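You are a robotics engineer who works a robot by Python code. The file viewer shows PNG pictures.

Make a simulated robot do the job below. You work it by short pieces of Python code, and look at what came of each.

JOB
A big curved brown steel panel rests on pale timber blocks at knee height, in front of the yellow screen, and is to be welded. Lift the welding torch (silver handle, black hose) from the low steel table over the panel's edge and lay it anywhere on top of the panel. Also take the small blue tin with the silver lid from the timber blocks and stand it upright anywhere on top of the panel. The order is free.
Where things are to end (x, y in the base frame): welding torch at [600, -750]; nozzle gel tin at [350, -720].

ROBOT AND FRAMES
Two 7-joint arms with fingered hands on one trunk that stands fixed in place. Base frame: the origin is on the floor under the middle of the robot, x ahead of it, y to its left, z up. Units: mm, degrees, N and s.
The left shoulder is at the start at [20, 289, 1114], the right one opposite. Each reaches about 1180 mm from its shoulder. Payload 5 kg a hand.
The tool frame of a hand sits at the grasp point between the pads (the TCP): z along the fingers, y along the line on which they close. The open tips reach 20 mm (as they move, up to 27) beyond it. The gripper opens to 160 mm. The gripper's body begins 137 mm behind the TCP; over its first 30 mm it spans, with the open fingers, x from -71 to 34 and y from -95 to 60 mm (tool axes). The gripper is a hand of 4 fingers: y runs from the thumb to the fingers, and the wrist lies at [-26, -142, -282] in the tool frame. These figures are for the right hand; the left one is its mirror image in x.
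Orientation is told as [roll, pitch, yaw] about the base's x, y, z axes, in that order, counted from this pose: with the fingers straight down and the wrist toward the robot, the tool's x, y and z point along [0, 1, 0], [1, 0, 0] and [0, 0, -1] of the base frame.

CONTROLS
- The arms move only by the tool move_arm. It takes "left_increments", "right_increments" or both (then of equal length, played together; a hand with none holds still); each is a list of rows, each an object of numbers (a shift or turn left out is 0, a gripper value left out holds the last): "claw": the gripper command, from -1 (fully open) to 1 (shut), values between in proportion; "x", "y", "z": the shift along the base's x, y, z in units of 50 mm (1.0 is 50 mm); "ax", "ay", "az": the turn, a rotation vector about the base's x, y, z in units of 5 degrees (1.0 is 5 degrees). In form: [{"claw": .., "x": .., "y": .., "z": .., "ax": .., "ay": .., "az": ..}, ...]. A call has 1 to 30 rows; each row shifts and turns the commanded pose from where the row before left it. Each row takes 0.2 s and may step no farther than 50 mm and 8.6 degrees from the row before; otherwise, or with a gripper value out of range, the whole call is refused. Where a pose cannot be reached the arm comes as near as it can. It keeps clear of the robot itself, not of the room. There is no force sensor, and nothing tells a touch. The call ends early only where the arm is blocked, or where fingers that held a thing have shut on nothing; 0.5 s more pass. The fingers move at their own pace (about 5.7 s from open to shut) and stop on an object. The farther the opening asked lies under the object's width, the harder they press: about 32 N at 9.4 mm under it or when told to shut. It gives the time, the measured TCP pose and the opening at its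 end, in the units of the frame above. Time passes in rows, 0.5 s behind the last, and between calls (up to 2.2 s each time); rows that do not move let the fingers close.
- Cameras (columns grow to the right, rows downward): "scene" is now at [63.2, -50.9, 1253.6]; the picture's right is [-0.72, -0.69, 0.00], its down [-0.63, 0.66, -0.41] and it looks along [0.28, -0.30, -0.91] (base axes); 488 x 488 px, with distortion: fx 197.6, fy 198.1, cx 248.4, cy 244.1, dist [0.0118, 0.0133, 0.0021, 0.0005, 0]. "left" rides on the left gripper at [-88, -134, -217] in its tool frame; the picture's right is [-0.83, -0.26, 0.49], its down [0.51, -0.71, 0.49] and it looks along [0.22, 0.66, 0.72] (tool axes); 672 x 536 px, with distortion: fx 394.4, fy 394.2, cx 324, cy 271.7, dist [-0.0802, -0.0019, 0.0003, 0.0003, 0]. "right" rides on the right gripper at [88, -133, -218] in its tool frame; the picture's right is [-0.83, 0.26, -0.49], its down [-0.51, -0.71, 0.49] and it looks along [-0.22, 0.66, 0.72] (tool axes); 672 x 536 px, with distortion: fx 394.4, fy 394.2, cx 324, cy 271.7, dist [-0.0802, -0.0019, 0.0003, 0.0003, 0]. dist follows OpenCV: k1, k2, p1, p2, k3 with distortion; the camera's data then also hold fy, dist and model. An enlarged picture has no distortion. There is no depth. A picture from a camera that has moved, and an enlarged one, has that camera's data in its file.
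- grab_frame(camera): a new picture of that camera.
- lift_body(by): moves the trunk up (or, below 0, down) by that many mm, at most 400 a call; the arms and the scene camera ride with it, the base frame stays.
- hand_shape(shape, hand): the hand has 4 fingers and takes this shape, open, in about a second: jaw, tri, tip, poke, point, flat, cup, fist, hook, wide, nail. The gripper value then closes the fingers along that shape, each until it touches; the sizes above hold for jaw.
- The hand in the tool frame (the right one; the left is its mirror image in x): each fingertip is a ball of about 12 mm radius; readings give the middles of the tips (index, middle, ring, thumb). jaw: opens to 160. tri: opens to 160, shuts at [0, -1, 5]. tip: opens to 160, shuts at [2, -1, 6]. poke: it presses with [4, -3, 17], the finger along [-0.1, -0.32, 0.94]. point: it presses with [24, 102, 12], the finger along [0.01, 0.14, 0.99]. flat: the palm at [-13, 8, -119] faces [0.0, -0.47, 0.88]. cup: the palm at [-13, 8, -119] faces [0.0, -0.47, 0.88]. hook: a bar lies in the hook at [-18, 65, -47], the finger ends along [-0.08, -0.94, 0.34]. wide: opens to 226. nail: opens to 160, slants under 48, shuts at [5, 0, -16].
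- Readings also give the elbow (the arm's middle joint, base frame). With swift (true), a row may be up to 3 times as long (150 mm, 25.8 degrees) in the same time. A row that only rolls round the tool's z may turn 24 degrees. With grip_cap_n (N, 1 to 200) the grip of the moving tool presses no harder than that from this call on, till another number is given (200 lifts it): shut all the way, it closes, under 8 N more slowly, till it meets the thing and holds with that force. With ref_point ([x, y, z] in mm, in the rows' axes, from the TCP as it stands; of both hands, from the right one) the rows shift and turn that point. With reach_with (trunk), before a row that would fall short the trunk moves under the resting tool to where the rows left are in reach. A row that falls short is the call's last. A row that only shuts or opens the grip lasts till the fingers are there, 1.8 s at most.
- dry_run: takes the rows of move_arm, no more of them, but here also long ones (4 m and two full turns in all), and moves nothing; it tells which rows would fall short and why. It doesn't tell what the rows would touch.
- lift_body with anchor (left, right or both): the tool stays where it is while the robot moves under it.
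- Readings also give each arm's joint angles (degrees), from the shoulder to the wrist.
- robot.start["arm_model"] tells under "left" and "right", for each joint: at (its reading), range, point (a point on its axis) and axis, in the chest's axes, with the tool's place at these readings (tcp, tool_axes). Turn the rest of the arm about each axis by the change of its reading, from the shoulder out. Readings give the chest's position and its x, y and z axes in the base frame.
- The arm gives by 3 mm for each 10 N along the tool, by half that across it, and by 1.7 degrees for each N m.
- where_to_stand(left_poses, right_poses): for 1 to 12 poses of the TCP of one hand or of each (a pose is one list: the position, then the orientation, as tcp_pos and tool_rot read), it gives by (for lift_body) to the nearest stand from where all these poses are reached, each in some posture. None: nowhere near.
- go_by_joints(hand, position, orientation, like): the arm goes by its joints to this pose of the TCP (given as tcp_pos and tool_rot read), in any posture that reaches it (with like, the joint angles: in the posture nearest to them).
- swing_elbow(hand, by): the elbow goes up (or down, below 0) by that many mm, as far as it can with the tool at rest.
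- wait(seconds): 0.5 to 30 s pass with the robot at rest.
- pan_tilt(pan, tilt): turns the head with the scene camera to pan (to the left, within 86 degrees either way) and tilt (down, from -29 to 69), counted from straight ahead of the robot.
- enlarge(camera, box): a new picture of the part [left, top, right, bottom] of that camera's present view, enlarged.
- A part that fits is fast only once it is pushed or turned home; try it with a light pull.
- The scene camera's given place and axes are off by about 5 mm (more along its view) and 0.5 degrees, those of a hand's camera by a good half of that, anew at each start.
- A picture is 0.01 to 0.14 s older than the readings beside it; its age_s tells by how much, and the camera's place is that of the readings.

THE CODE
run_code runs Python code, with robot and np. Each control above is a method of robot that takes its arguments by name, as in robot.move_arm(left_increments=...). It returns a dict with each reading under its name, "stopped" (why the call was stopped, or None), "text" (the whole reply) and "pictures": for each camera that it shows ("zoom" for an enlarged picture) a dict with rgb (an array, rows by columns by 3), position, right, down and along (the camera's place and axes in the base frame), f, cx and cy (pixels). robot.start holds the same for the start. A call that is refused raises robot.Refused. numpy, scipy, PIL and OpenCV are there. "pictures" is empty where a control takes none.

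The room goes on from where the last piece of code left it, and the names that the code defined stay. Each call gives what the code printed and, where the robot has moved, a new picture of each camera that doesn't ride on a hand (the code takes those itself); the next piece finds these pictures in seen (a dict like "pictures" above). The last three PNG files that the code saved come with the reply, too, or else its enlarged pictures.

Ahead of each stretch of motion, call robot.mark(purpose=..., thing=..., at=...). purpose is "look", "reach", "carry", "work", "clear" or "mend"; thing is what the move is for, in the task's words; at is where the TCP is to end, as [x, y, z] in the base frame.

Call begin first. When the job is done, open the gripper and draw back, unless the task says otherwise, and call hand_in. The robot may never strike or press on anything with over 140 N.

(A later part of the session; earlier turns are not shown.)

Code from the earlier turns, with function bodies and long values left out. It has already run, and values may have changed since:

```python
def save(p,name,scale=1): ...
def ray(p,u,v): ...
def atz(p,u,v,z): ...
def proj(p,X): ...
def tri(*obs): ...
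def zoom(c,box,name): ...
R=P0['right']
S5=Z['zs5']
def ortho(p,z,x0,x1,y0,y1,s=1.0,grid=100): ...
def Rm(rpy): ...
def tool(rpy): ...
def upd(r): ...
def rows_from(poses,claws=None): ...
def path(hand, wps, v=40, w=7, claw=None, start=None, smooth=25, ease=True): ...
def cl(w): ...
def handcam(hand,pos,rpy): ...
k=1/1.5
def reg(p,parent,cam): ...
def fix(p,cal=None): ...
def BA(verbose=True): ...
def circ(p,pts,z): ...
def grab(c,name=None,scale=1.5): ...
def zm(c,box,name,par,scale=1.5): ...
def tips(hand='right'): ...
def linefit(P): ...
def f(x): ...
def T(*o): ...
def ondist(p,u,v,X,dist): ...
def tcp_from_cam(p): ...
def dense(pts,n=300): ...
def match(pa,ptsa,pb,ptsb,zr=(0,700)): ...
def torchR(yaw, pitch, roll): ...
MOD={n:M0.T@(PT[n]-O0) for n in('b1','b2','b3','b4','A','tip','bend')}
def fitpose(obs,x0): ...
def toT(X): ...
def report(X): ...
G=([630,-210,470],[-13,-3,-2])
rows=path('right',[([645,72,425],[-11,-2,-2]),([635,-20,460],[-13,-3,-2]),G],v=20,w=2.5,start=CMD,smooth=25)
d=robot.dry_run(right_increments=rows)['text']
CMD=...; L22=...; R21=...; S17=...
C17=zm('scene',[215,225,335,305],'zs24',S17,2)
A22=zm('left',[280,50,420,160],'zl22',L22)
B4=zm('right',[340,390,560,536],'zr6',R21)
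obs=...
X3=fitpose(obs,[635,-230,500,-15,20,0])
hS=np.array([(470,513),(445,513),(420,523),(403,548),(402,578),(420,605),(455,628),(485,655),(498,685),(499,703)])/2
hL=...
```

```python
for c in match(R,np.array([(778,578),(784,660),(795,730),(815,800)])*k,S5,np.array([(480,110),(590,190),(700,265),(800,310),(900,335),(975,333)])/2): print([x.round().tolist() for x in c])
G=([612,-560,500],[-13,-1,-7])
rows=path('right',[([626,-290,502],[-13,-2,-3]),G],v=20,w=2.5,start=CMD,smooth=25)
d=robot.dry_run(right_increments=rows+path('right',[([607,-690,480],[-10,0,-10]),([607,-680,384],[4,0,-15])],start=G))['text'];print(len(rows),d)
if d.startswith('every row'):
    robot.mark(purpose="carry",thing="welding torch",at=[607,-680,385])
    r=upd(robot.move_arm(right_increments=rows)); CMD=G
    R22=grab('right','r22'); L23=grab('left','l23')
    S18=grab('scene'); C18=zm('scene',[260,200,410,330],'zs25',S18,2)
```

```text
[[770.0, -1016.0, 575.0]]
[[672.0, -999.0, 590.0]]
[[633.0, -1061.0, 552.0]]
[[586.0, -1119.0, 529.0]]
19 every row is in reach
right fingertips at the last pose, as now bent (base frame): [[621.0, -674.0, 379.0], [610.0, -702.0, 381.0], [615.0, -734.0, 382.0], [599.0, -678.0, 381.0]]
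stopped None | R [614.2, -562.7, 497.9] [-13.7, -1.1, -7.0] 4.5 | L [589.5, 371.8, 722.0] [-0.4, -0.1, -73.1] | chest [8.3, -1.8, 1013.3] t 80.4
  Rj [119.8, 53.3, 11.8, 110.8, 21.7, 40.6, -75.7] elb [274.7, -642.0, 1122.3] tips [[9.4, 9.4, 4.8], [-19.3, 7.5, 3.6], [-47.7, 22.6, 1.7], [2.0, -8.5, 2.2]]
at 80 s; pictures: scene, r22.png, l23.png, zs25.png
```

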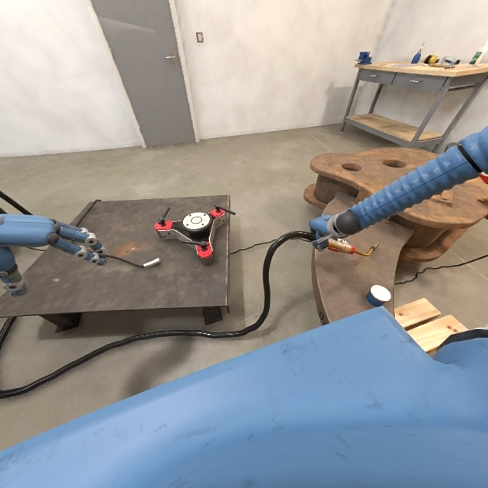

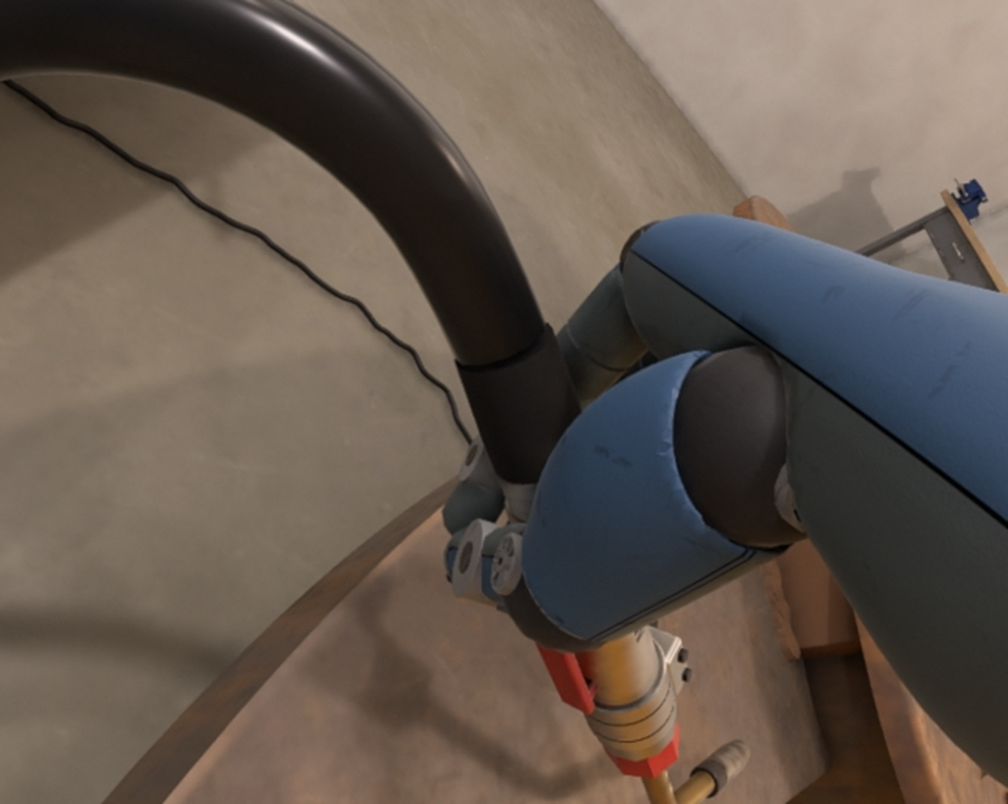

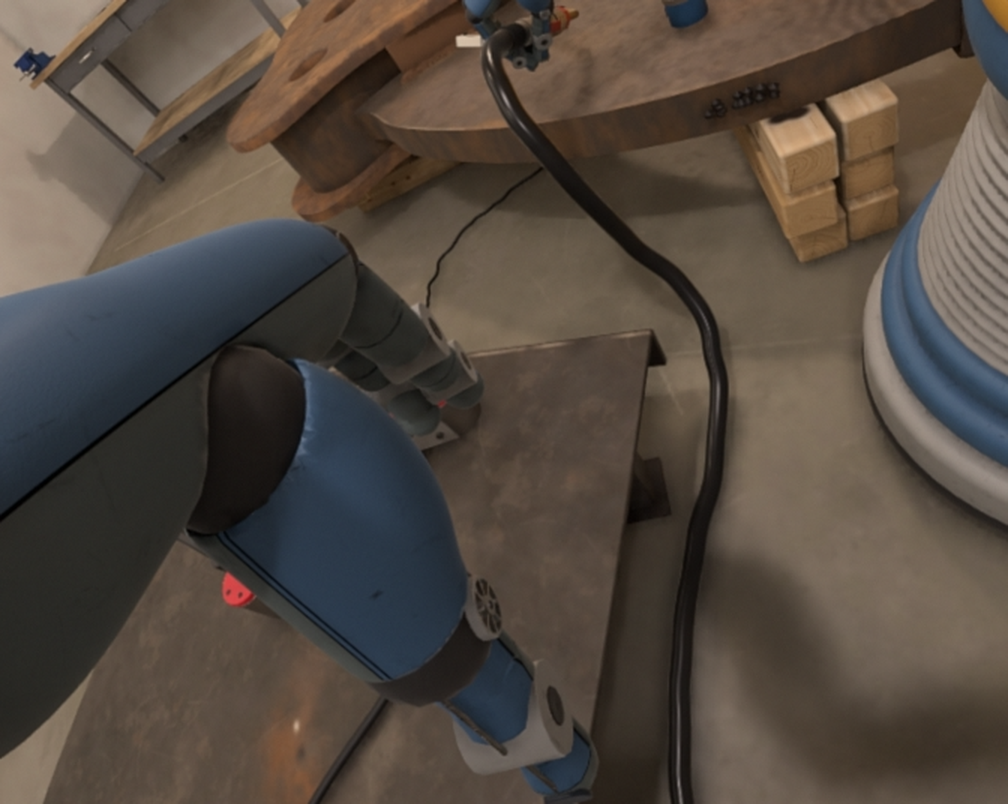

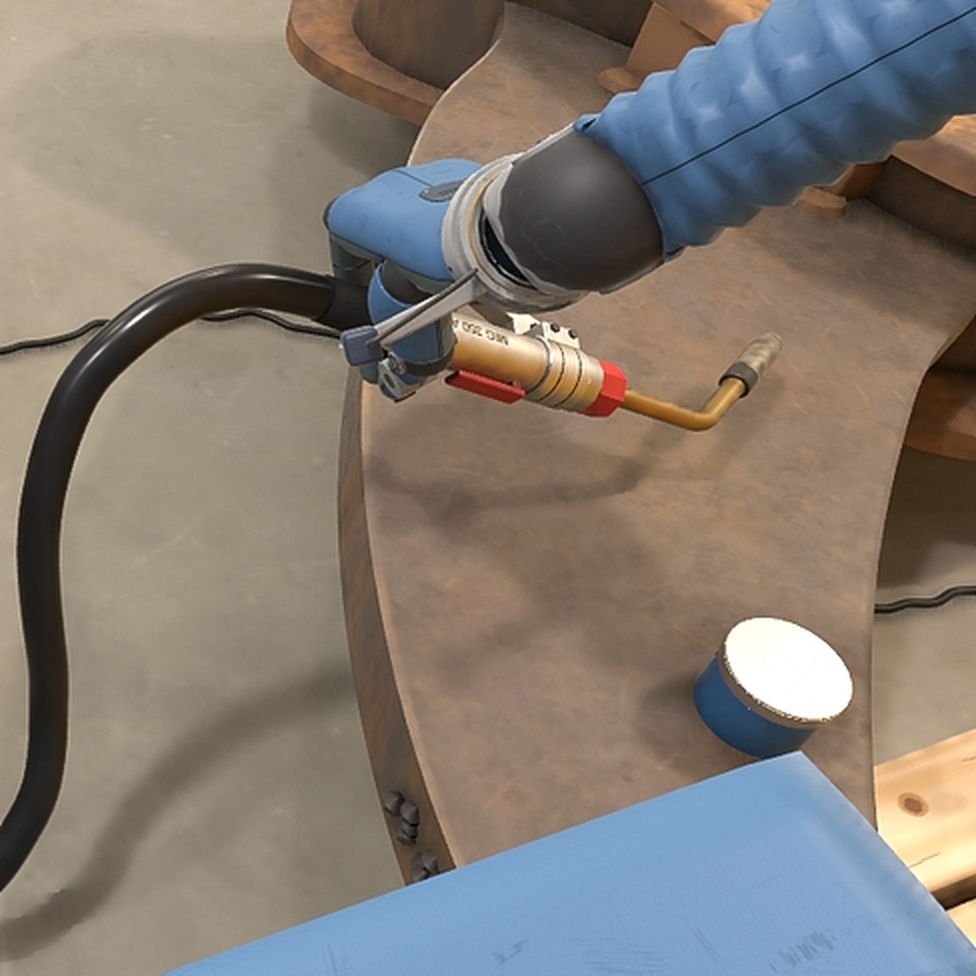

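```python
obs=[('b3',C18,555/2,327/2),('b4',C18,573/2,332/2),('tip',C18,773/2,339/2),('bend',C18,704/2,420/2),('se',C18,328/2,300/2),('tr',C18,452/2,378/2),
('tip',R22,740*k,749*k),('b3',R22,684*k,655*k),('b4',R22,688*k,675*k),('se',R22,501*k,342*k),('bend',L23,573*k,14*k)]
X4=fitpose(obs,[615,-580,530,-20,20,-10]); report(X4)
for c in match(R22,np.array([(858,630),(872,690),(885,750),(897,800)])*k,S5,np.array([(480,110),(590,190),(700,265),(800,310),(900,335),(975,333)])/2): print([x.round().tolist() for x in c])
print('weld',atz(fix(R22),790*k,655*k,358).round(),atz(fix(R22),826*k,762*k,358).round())
```

```text
pose [ 613.8 -574.5  534.   -16.8   23.2  -13.8] res [0.4 0.5 0.5 0.6 3.3 0.3 1.2 0.3 0.8 0.6 4.1]
 s -44 in tool [ 14.7   8.9 -58.4]
 s 0 in tool [-20.    1.7 -32.2]
 s 20 in tool [-35.7  -1.6 -20.4]
 s 47 in tool [-57.   -6.   -4.3]
 s 80 in tool [-83.  -11.4  15.3]
  nut bottom [ 577.7 -712.3  449.7]
  tip [ 609.8 -946.2  411.6]
  bracket end [ 741.7 -657.9  527.7]
  foot [ 631.6 -690.   475.3]
  tips in torch [[-2.4, -6.4, -47.4], [19.8, 0.5, -30.4], [38.6, 23.4, -17.8], [4.8, -20.8, -36.3]]
[[784.0, -1188.0, 453.0]]
[[715.0, -1194.0, 454.0]]
[[655.0, -1221.0, 449.0]]
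[[608.0, -1268.0, 441.0]]
weld [  771. -1206.   358.] [  656. -1283.   358.]
at 80 s; pictures: none, as the robot has not moved
```

```python
G=([606,-674,384],[-4,0,-12])
rows=path('right',[([604,-690,468],[-13,0,-8])],v=18,w=2.5,start=CMD)[:-1]
full=path('right',[([604,-690,468],[-13,0,-8]),([605,-682,425],[-9,0,-10]),G],v=12,w=2,start=CMD,smooth=14)
d=robot.dry_run(right_increments=full)['text'];print(len(full),d)
if d.startswith('every row'):
    r=upd(robot.move_arm(right_increments=full)); CMD=G
    R23=grab('right','r23'); L24=grab('left'); A23=zm('left',[280,0,450,130],'zl23',L24)
    S19=grab('scene'); C19=zm('scene',[270,200,420,330],'zs26',S19,2)
```

```text
20 every row is in reach
right fingertips at the last pose, as now bent (base frame): [[619.0, -669.0, 377.0], [612.0, -697.0, 380.0], [621.0, -728.0, 385.0], [600.0, -673.0, 380.0]]
stopped None | R [610.8, -678.2, 388.9] [-5.6, 0.1, -12.4] 2.7 | L [589.3, 371.9, 722.0] [-0.4, -0.1, -73.1] | chest [6.4, -1.0, 1013.0] t 85.1
  Rj [100.3, 62.6, 22.8, 88.8, 12.9, 21.6, -70.6] elb [238.7, -680.9, 1020.7] tips [[10.4, 11.1, 5.6], [-18.4, 4.9, 3.0], [-48.0, 17.1, -0.9], [1.5, -7.1, 1.7]]
at 85 s; pictures: scene, r23.png, zl23.png, zs26.png
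```

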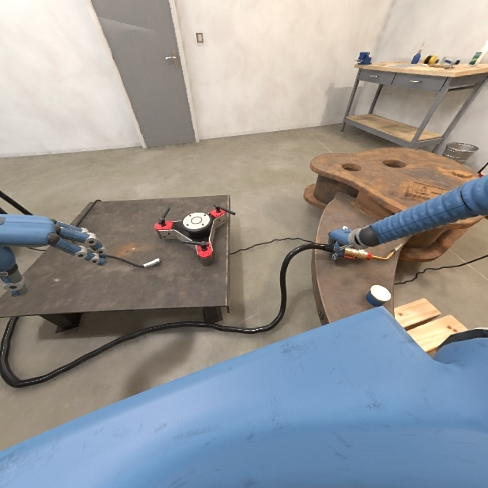

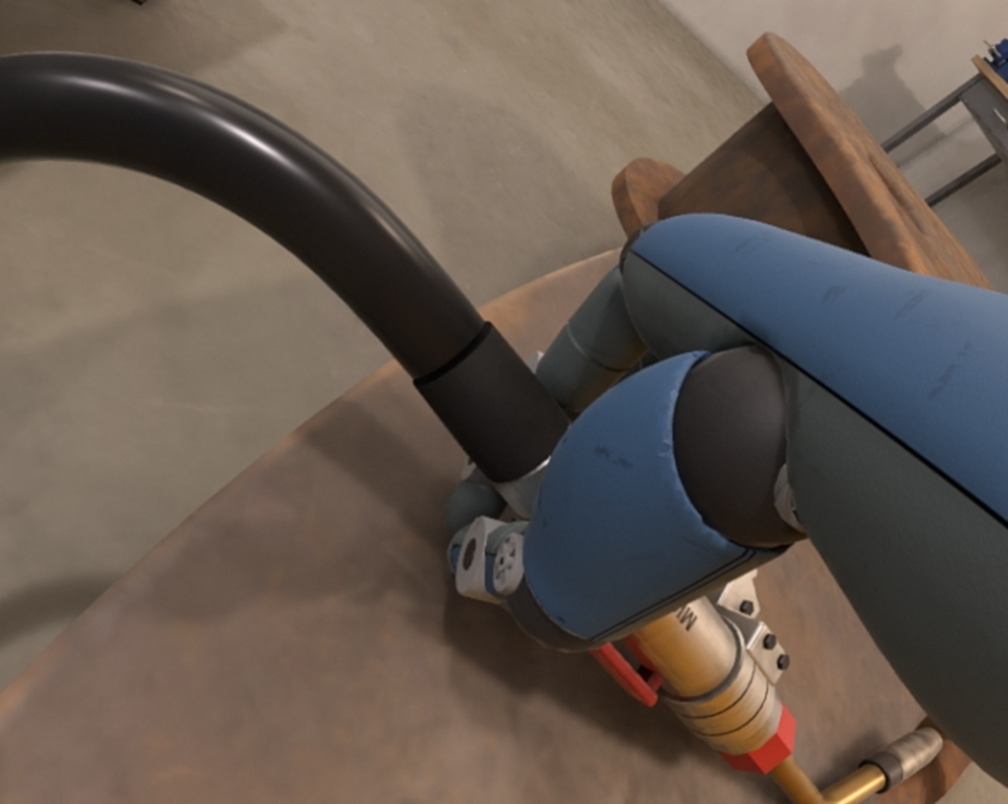

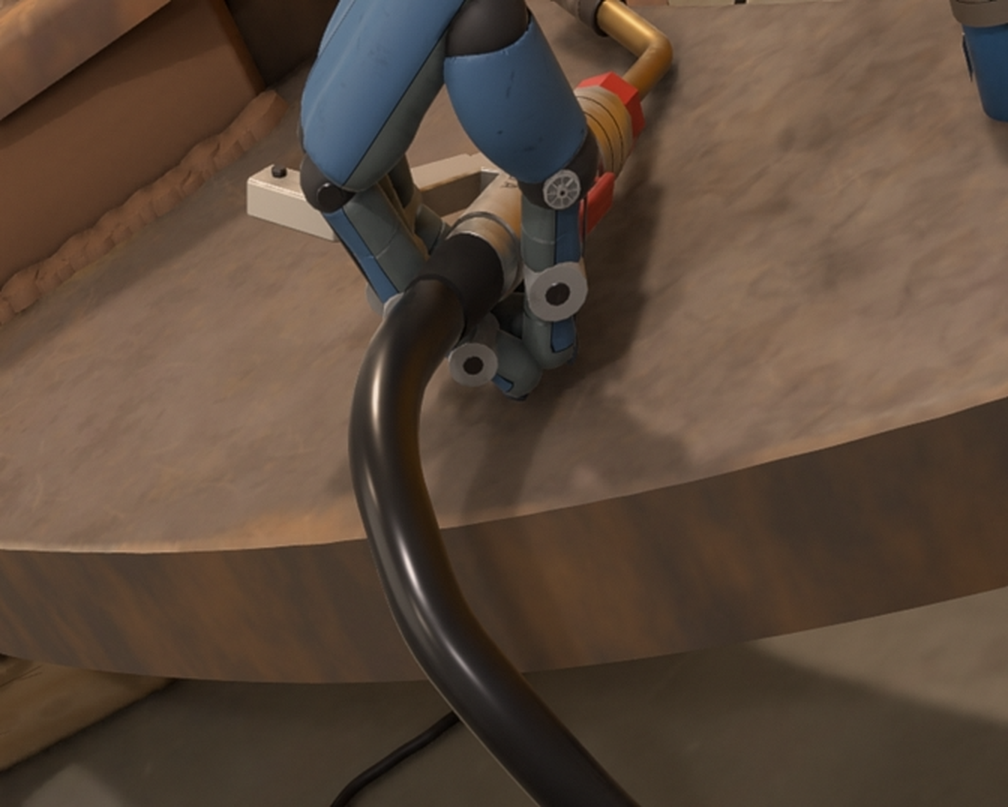

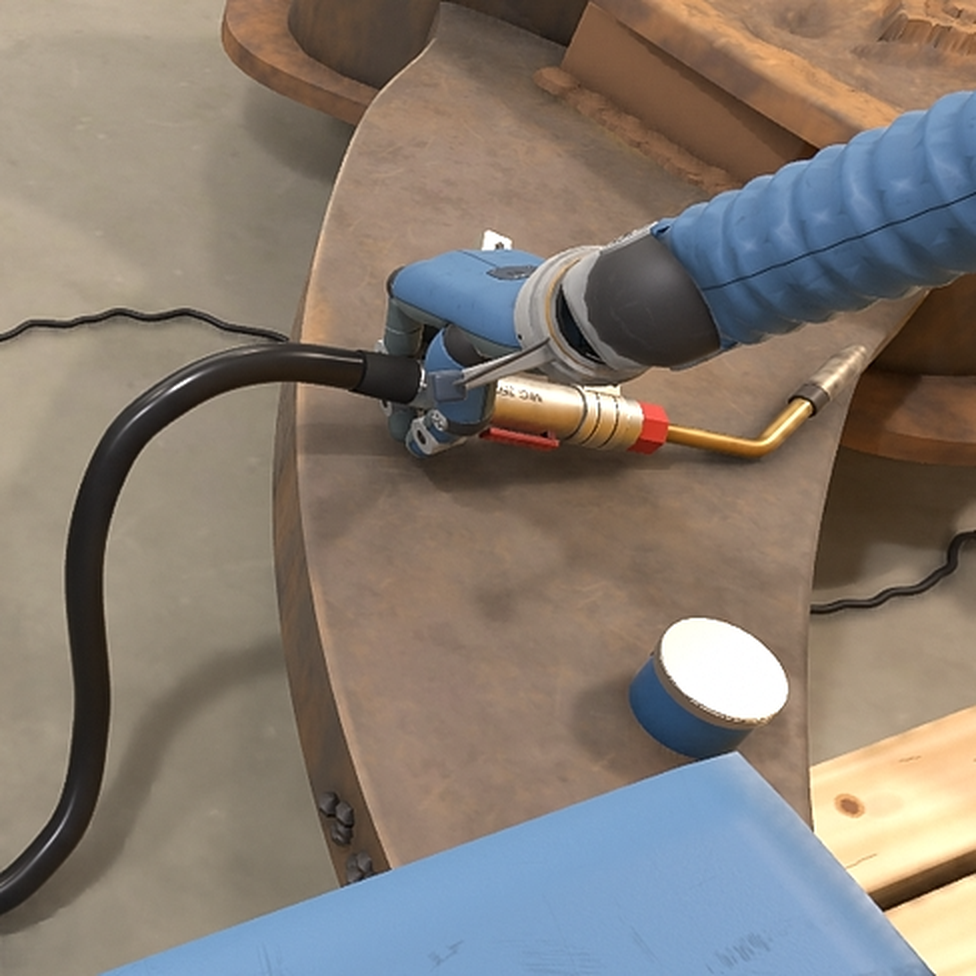

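```python
obs=[('tip',C19,858/2,351/2),('bend',C19,757/2,449/2),('se',C19,361/2,371/2),('tr',C19,484/2,433/2),('b1',C19,500/2,243/2),
('b3',R23,771*k,641*k),('b4',R23,784*k,662*k),('se',R23,452*k,351*k),('bend',A23,660*k,52*k),('b1',A23,279*k,168*k)]
X5=fitpose(obs,[607,-690,420,-20,10,-10]); report(X5)
r=upd(robot.move_arm(right_increments=[dict(claw=cl(20)),dict(claw=cl(30)),dict(claw=cl(40)),dict(claw=cl(58))]))
R24=grab('right','r24'); L25=grab('left'); A24=zm('left',[280,0,450,130],'zl24',L25)
S20=grab('scene'); C20=zm('scene',[270,200,420,330],'zs27',S20,2)
```

```text
pose [ 612.3 -696.7  431.7  -19.6   13.6  -26.3] res [1.2 0.6 1.8 0.5 1.1 0.5 0.7 0.1 2.8 1.9]
 s -44 in tool [ 19.3  10.7 -55.4]
 s 0 in tool [-21.9   5.3 -40.9]
 s 20 in tool [-40.6   2.9 -34.3]
 s 47 in tool [-65.9  -0.4 -25.5]
 s 80 in tool [-96.8  -4.4 -14.6]
  nut bottom [ 569.6 -845.8  373.9]
  tip [  575.1 -1084.2   391.6]
  bracket end [ 727.7 -791.8  463.3]
  foot [ 622.1 -823.7  402.4]
  tips in torch [[-15.6, -22.2, -50.0], [11.2, -19.2, -38.0], [36.2, 0.7, -33.3], [-6.4, -34.3, -36.1]]
stopped None | R [610.8, -678.4, 383.9] [-4.1, 0.0, -12.0] 61.3 | L [589.3, 372.0, 722.1] [-0.4, -0.1, -73.1] | chest [6.3, -1.1, 1013.5] t 87.9
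  Rj [98.7, 63.4, 24.5, 87.4, 11.3, 19.5, -69.7] elb [236.0, -678.4, 1016.2] tips [[9.3, 44.7, 6.7], [-19.2, 40.6, 5.8], [-47.7, 41.6, 1.3], [0.3, -42.6, 4.2]]
at 88 s; pictures: scene, r24.png, zl24.png, zs27.png
```

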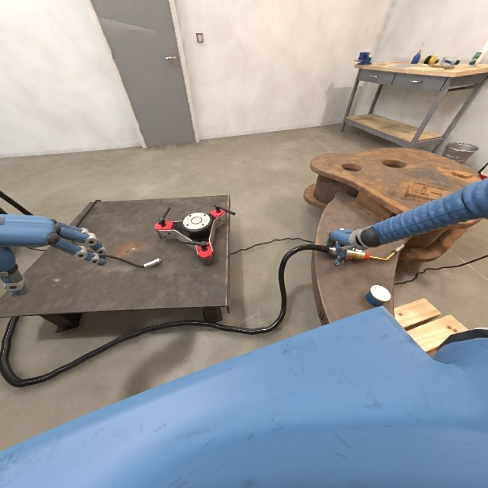

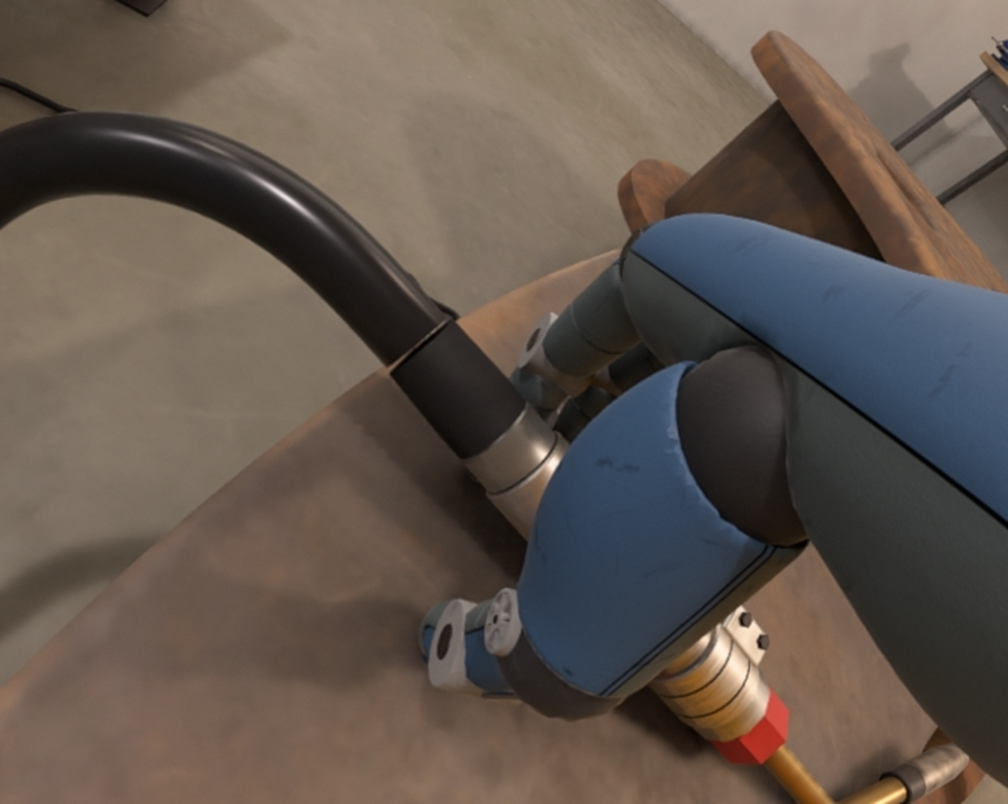

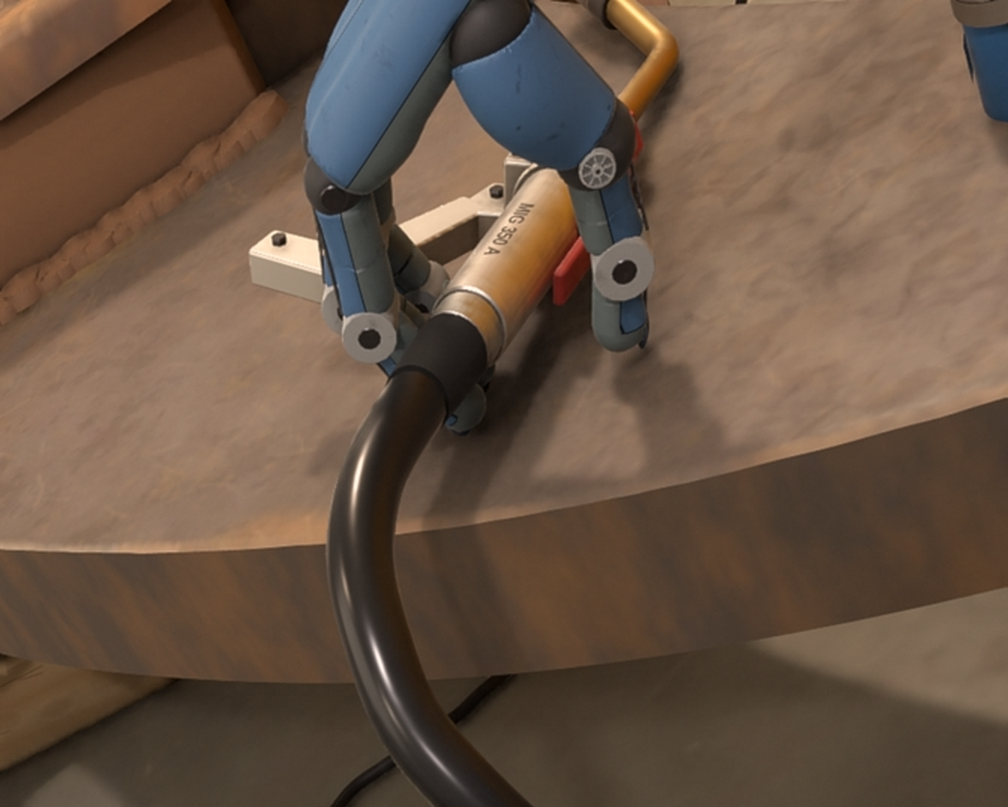

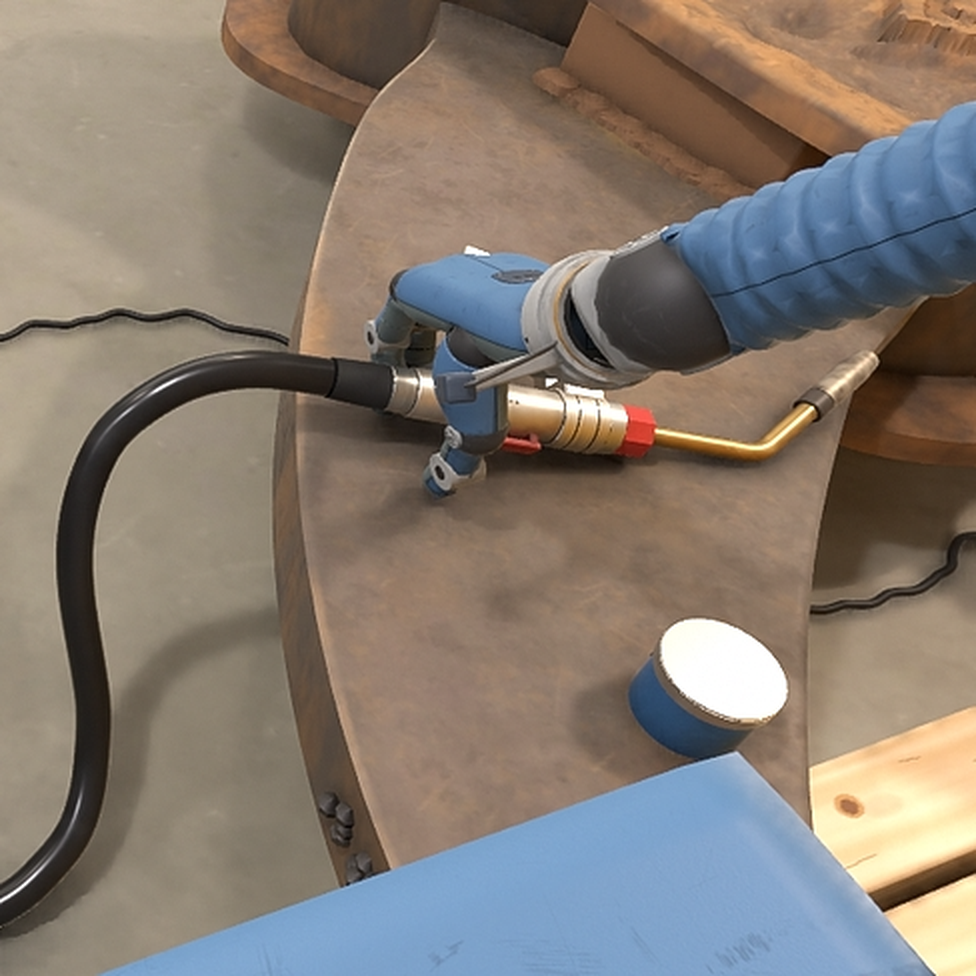

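```python
obs=[('tip',C20,871/2,357/2),('bend',C20,760/2,453/2),('se',C20,333/2,378/2),('sf',C20,392/2,388/2),
('b3',R24,747*k,619*k),('b4',R24,765*k,641*k),('se',R24,422*k,347*k),('sf',R24,495*k,432*k),('bend',A24,668*k,50*k),('b1',A24,279*k,236*k),('A',A24,491*k,251*k)]
X6=fitpose(obs,[630,-690,410,-22,8,-10]); report(X6)
```

```text
pose [ 631.3 -699.4  407.6  -24.5    7.7  -20. ] res [1.7 1.4 1.4 1.7 0.4 0.8 0.8 0.7 1.5 2.1 2. ]
 s -44 in tool [ 24.2  33.8 -31.4]
 s 0 in tool [-17.9  24.4 -22.5]
 s 20 in tool [-37.   20.2 -18.4]
 s 47 in tool [-62.8  14.4 -12.9]
 s 80 in tool [-94.3   7.3  -6.2]
  nut bottom [ 572.  -847.9  365.1]
  tip [  565.6 -1084.9   395.8]
  bracket end [ 744.1 -800.4  428.7]
  foot [ 629.3 -828.   384.7]
  tips in torch [[-24.4, 1.7, -37.5], [3.5, 6.0, -31.8], [29.7, 16.1, -24.7], [2.4, -74.3, -2.6]]
at 88 s; pictures: none, as the robot has not moved
```

```python
robot.mark(purpose="clear",thing="welding torch",at=[640,-650,384])
G=([635.5,-646,383],[-1,0,-24])
rows=path('right',[G],v=6,w=2,start=CMD)
for i,row in enumerate(rows): row['claw']=float(cl(58+(98-58)*min(1,(i+1)/(len(rows)-1))))
d=robot.dry_run(right_increments=rows)['text'];print(len(rows),d)
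if d.startswith('every row'):
    r=upd(robot.move_arm(right_increments=rows)); CMD=G
    R25=grab('right','r25'); L26=grab('left'); A25=zm('left',[280,0,450,130],'zl25',L26)
    S21=grab('scene'); C21=zm('scene',[270,200,420,330],'zs28',S21,2)
```

```text
8 every row is in reach
right fingertips at the last pose, as now bent (base frame): [[681.0, -657.0, 375.0], [667.0, -682.0, 376.0], [656.0, -709.0, 382.0], [598.0, -631.0, 378.0]]
stopped None | R [636.4, -649.2, 382.0] [-1.2, 0.0, -23.9] 96.7 | L [589.3, 371.9, 722.2] [-0.4, -0.1, -73.1] | chest [6.1, -0.6, 1013.5] t 90.7
  Rj [97.0, 58.2, 26.1, 87.8, 20.4, 26.8, -62.7] elb [271.9, -659.2, 1015.5] tips [[10.5, 60.7, 6.1], [-19.1, 60.8, 5.2], [-48.1, 61.8, -0.2], [-0.4, -63.0, 3.7]]
at 91 s; pictures: scene, r25.png, zl25.png, zs28.png
```

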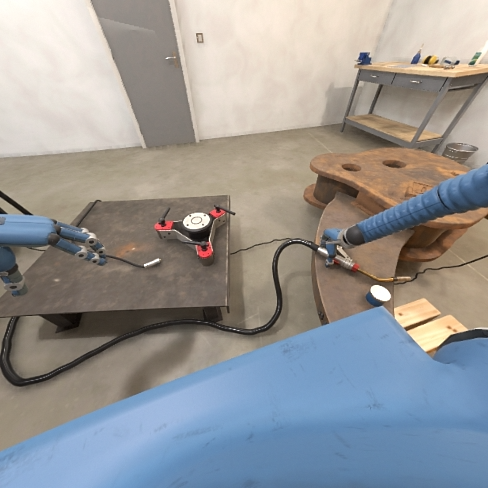

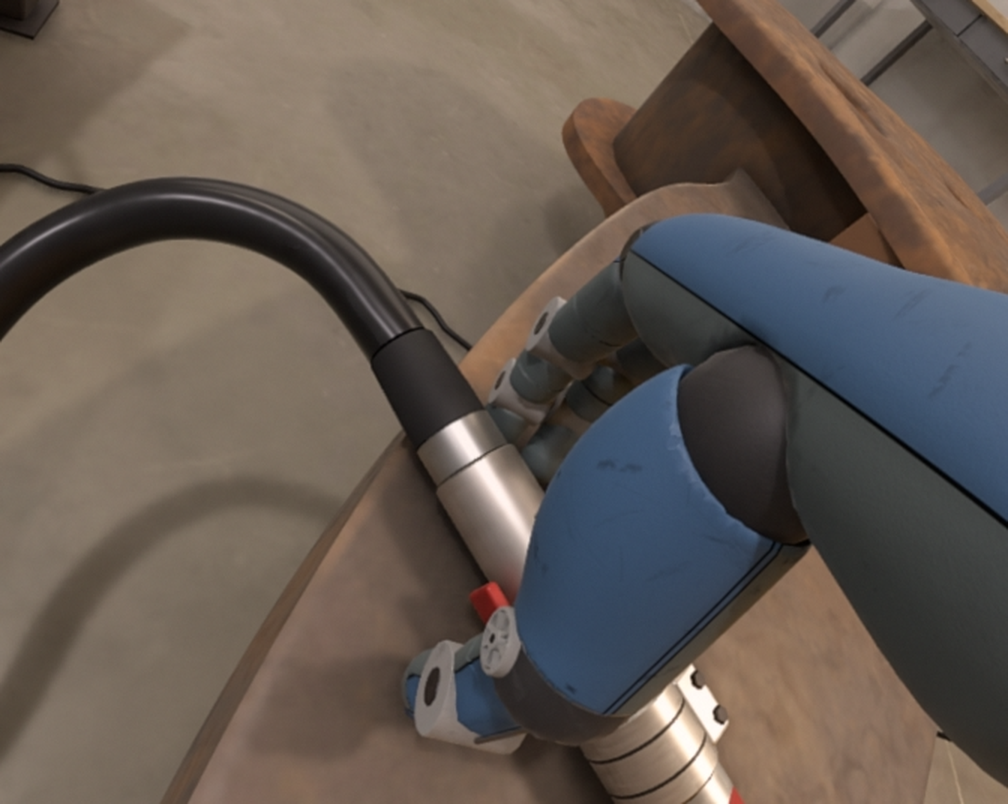

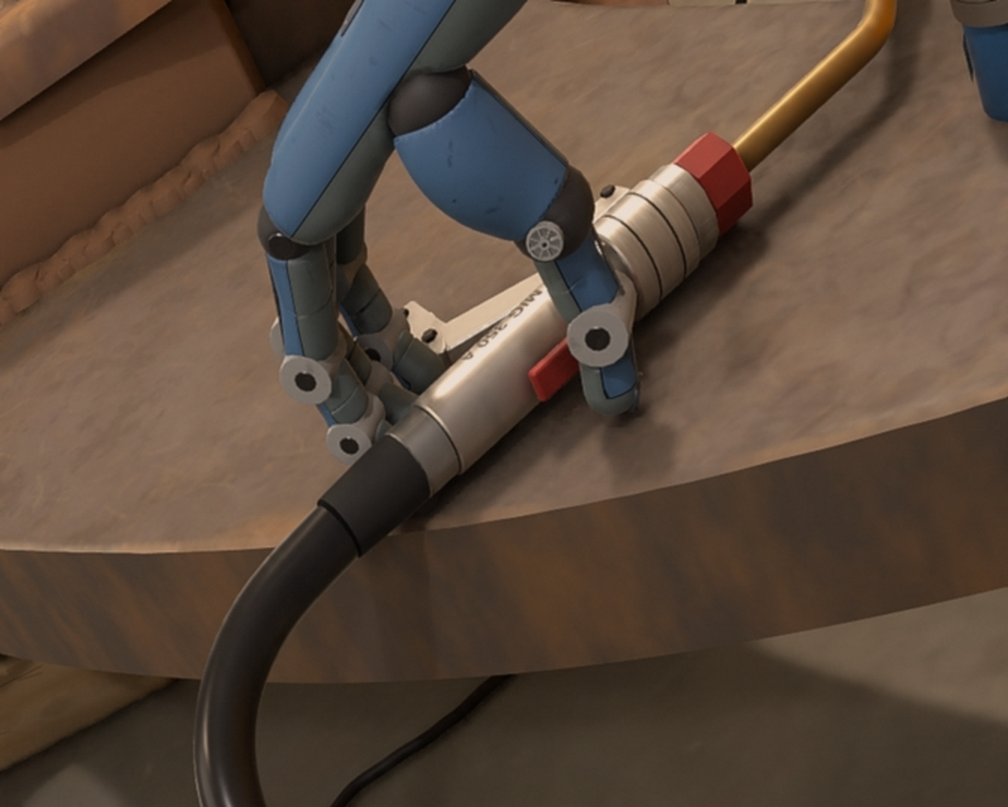

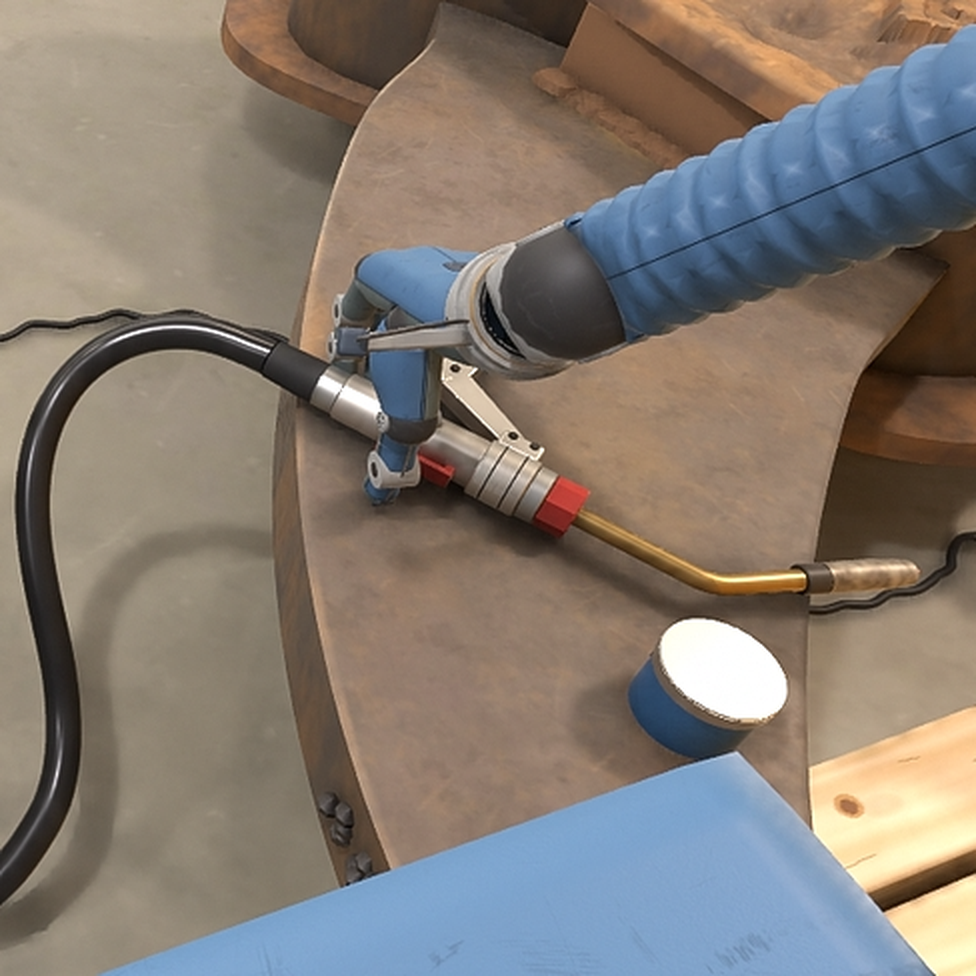

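```python
obs=[('tip',C21,917/2,572/2),('bend',C21,718/2,585/2),('se',C21,270/2,358/2),('sf',C21,320/2,384/2),('b2',C21,455/2,369/2),('b3',C21,513/2,436/2),('b4',C21,535/2,447/2),
('b3',R25,700*k,679*k),('b4',R25,723*k,714*k),('se',R25,399*k,343*k),('sf',R25,450*k,428*k),('A',A25,467*k,357*k),('b2',A25,429*k,332*k),('tr',A25,538*k,386*k),('tr',R25,480*k,590*k)]
X7=fitpose(obs,[630,-660,385,-45,0,0]); report(X7); M7=torchR(*X7[3:])
for n,m in [('centre',[75,12,0]),('bend',MOD['bend']),('se',MOD['se'])]: print(n,(X7[:3]+M7@np.array(m)).round())
print('tin',circ(fix(C21),np.array([(659,650),(675,624),(705,618),(750,632),(780,662),(788,690),(775,715),(745,723),(700,707),(670,680)])/2,416))
B5=zm('right',[230,200,400,340],'zr7',R25); save(L26,'l26.png',1.5); A26=zm('left',[320,40,390,100],'zl26',L26)
```

```text
pose [ 648.  -652.6  390.   -57.9    0.8    2.7] res [1.5 1.3 1.1 1.5 0.6 1.2 1.1 1.1 0.3 1.  1.5 2.5 2.3 1.7 2.2]
 s -44 in tool [37.9 36.6 -9.4]
 s 0 in tool [ 1.5 12.  -8. ]
 s 20 in tool [-15.1   0.8  -7.4]
 s 47 in tool [-37.5 -14.3  -6.5]
 s 80 in tool [-64.8 -32.7  -5.5]
  nut bottom [ 508.9 -738.7  365.7]
  tip [ 386.3 -943.4  382.4]
  bracket end [ 689.2 -796.4  358.5]
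  foot [ 570.6 -754.1  362.1]
  tips in torch [[-34.3, 36.1, -13.1], [-9.8, 52.7, -10.4], [13.5, 69.3, -3.3], [43.8, -60.4, -13.9]]
centre [ 591. -703.  388.]
bend [ 423. -794.  386.]
se [ 725. -605.  391.]
tin (array([ 353.6, -720.8,   39.9]), np.float64(1.9))
at 91 s; pictures: zr7.png, l26.png, zl26.png
```

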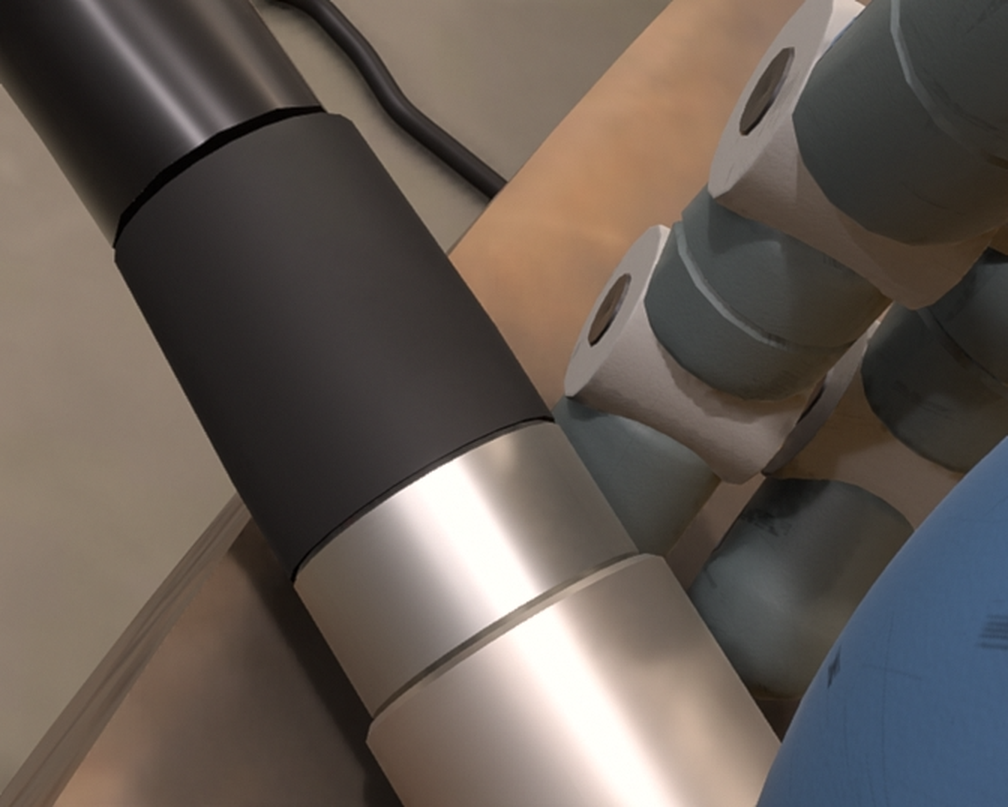

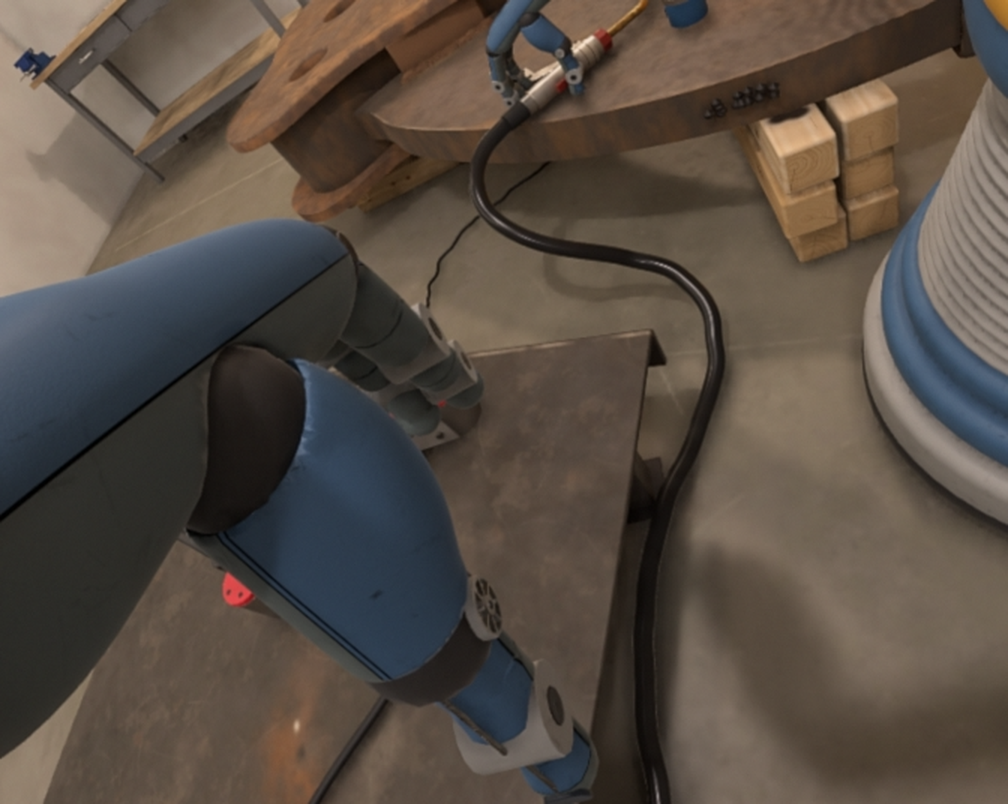

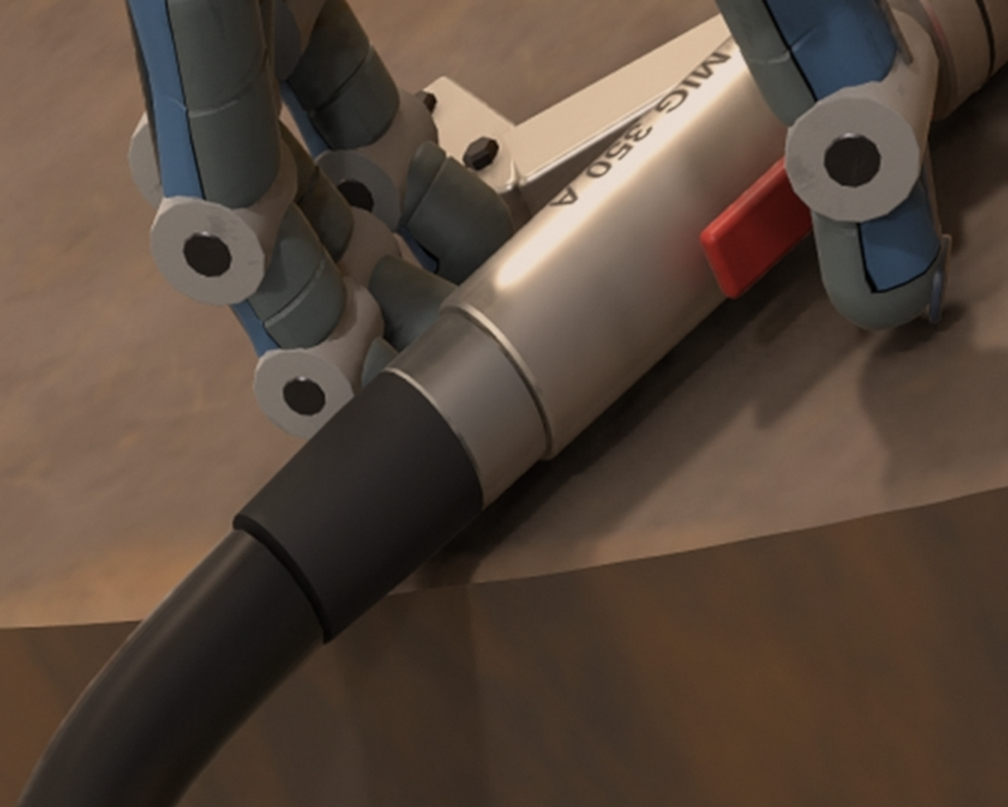

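```python
r=upd(robot.move_arm(right_increments=[dict(claw=cl(114))]))
R26=grab('right','r26'); L27=grab('left'); A27=zm('left',[280,0,450,130],'zl27',L27)
S22=grab('scene'); C22=zm('scene',[270,200,420,330],'zs29',S22,2)
```

```text
stopped None | R [636.2, -649.3, 381.9] [-1.2, 0.1, -23.9] 113.0 | L [589.3, 371.9, 722.2] [-0.4, -0.1, -73.1] | chest [6.2, -0.7, 1013.5] t 91.5
  Rj [97.0, 58.2, 26.1, 87.8, 20.5, 26.8, -62.7] elb [271.9, -659.2, 1015.5] tips [[9.9, 70.5, 6.3], [-19.1, 68.7, 6.0], [-49.0, 70.9, -0.2], [0.4, -70.6, 4.0]]
at 92 s; pictures: scene, r26.png, zl27.png, zs29.png
```

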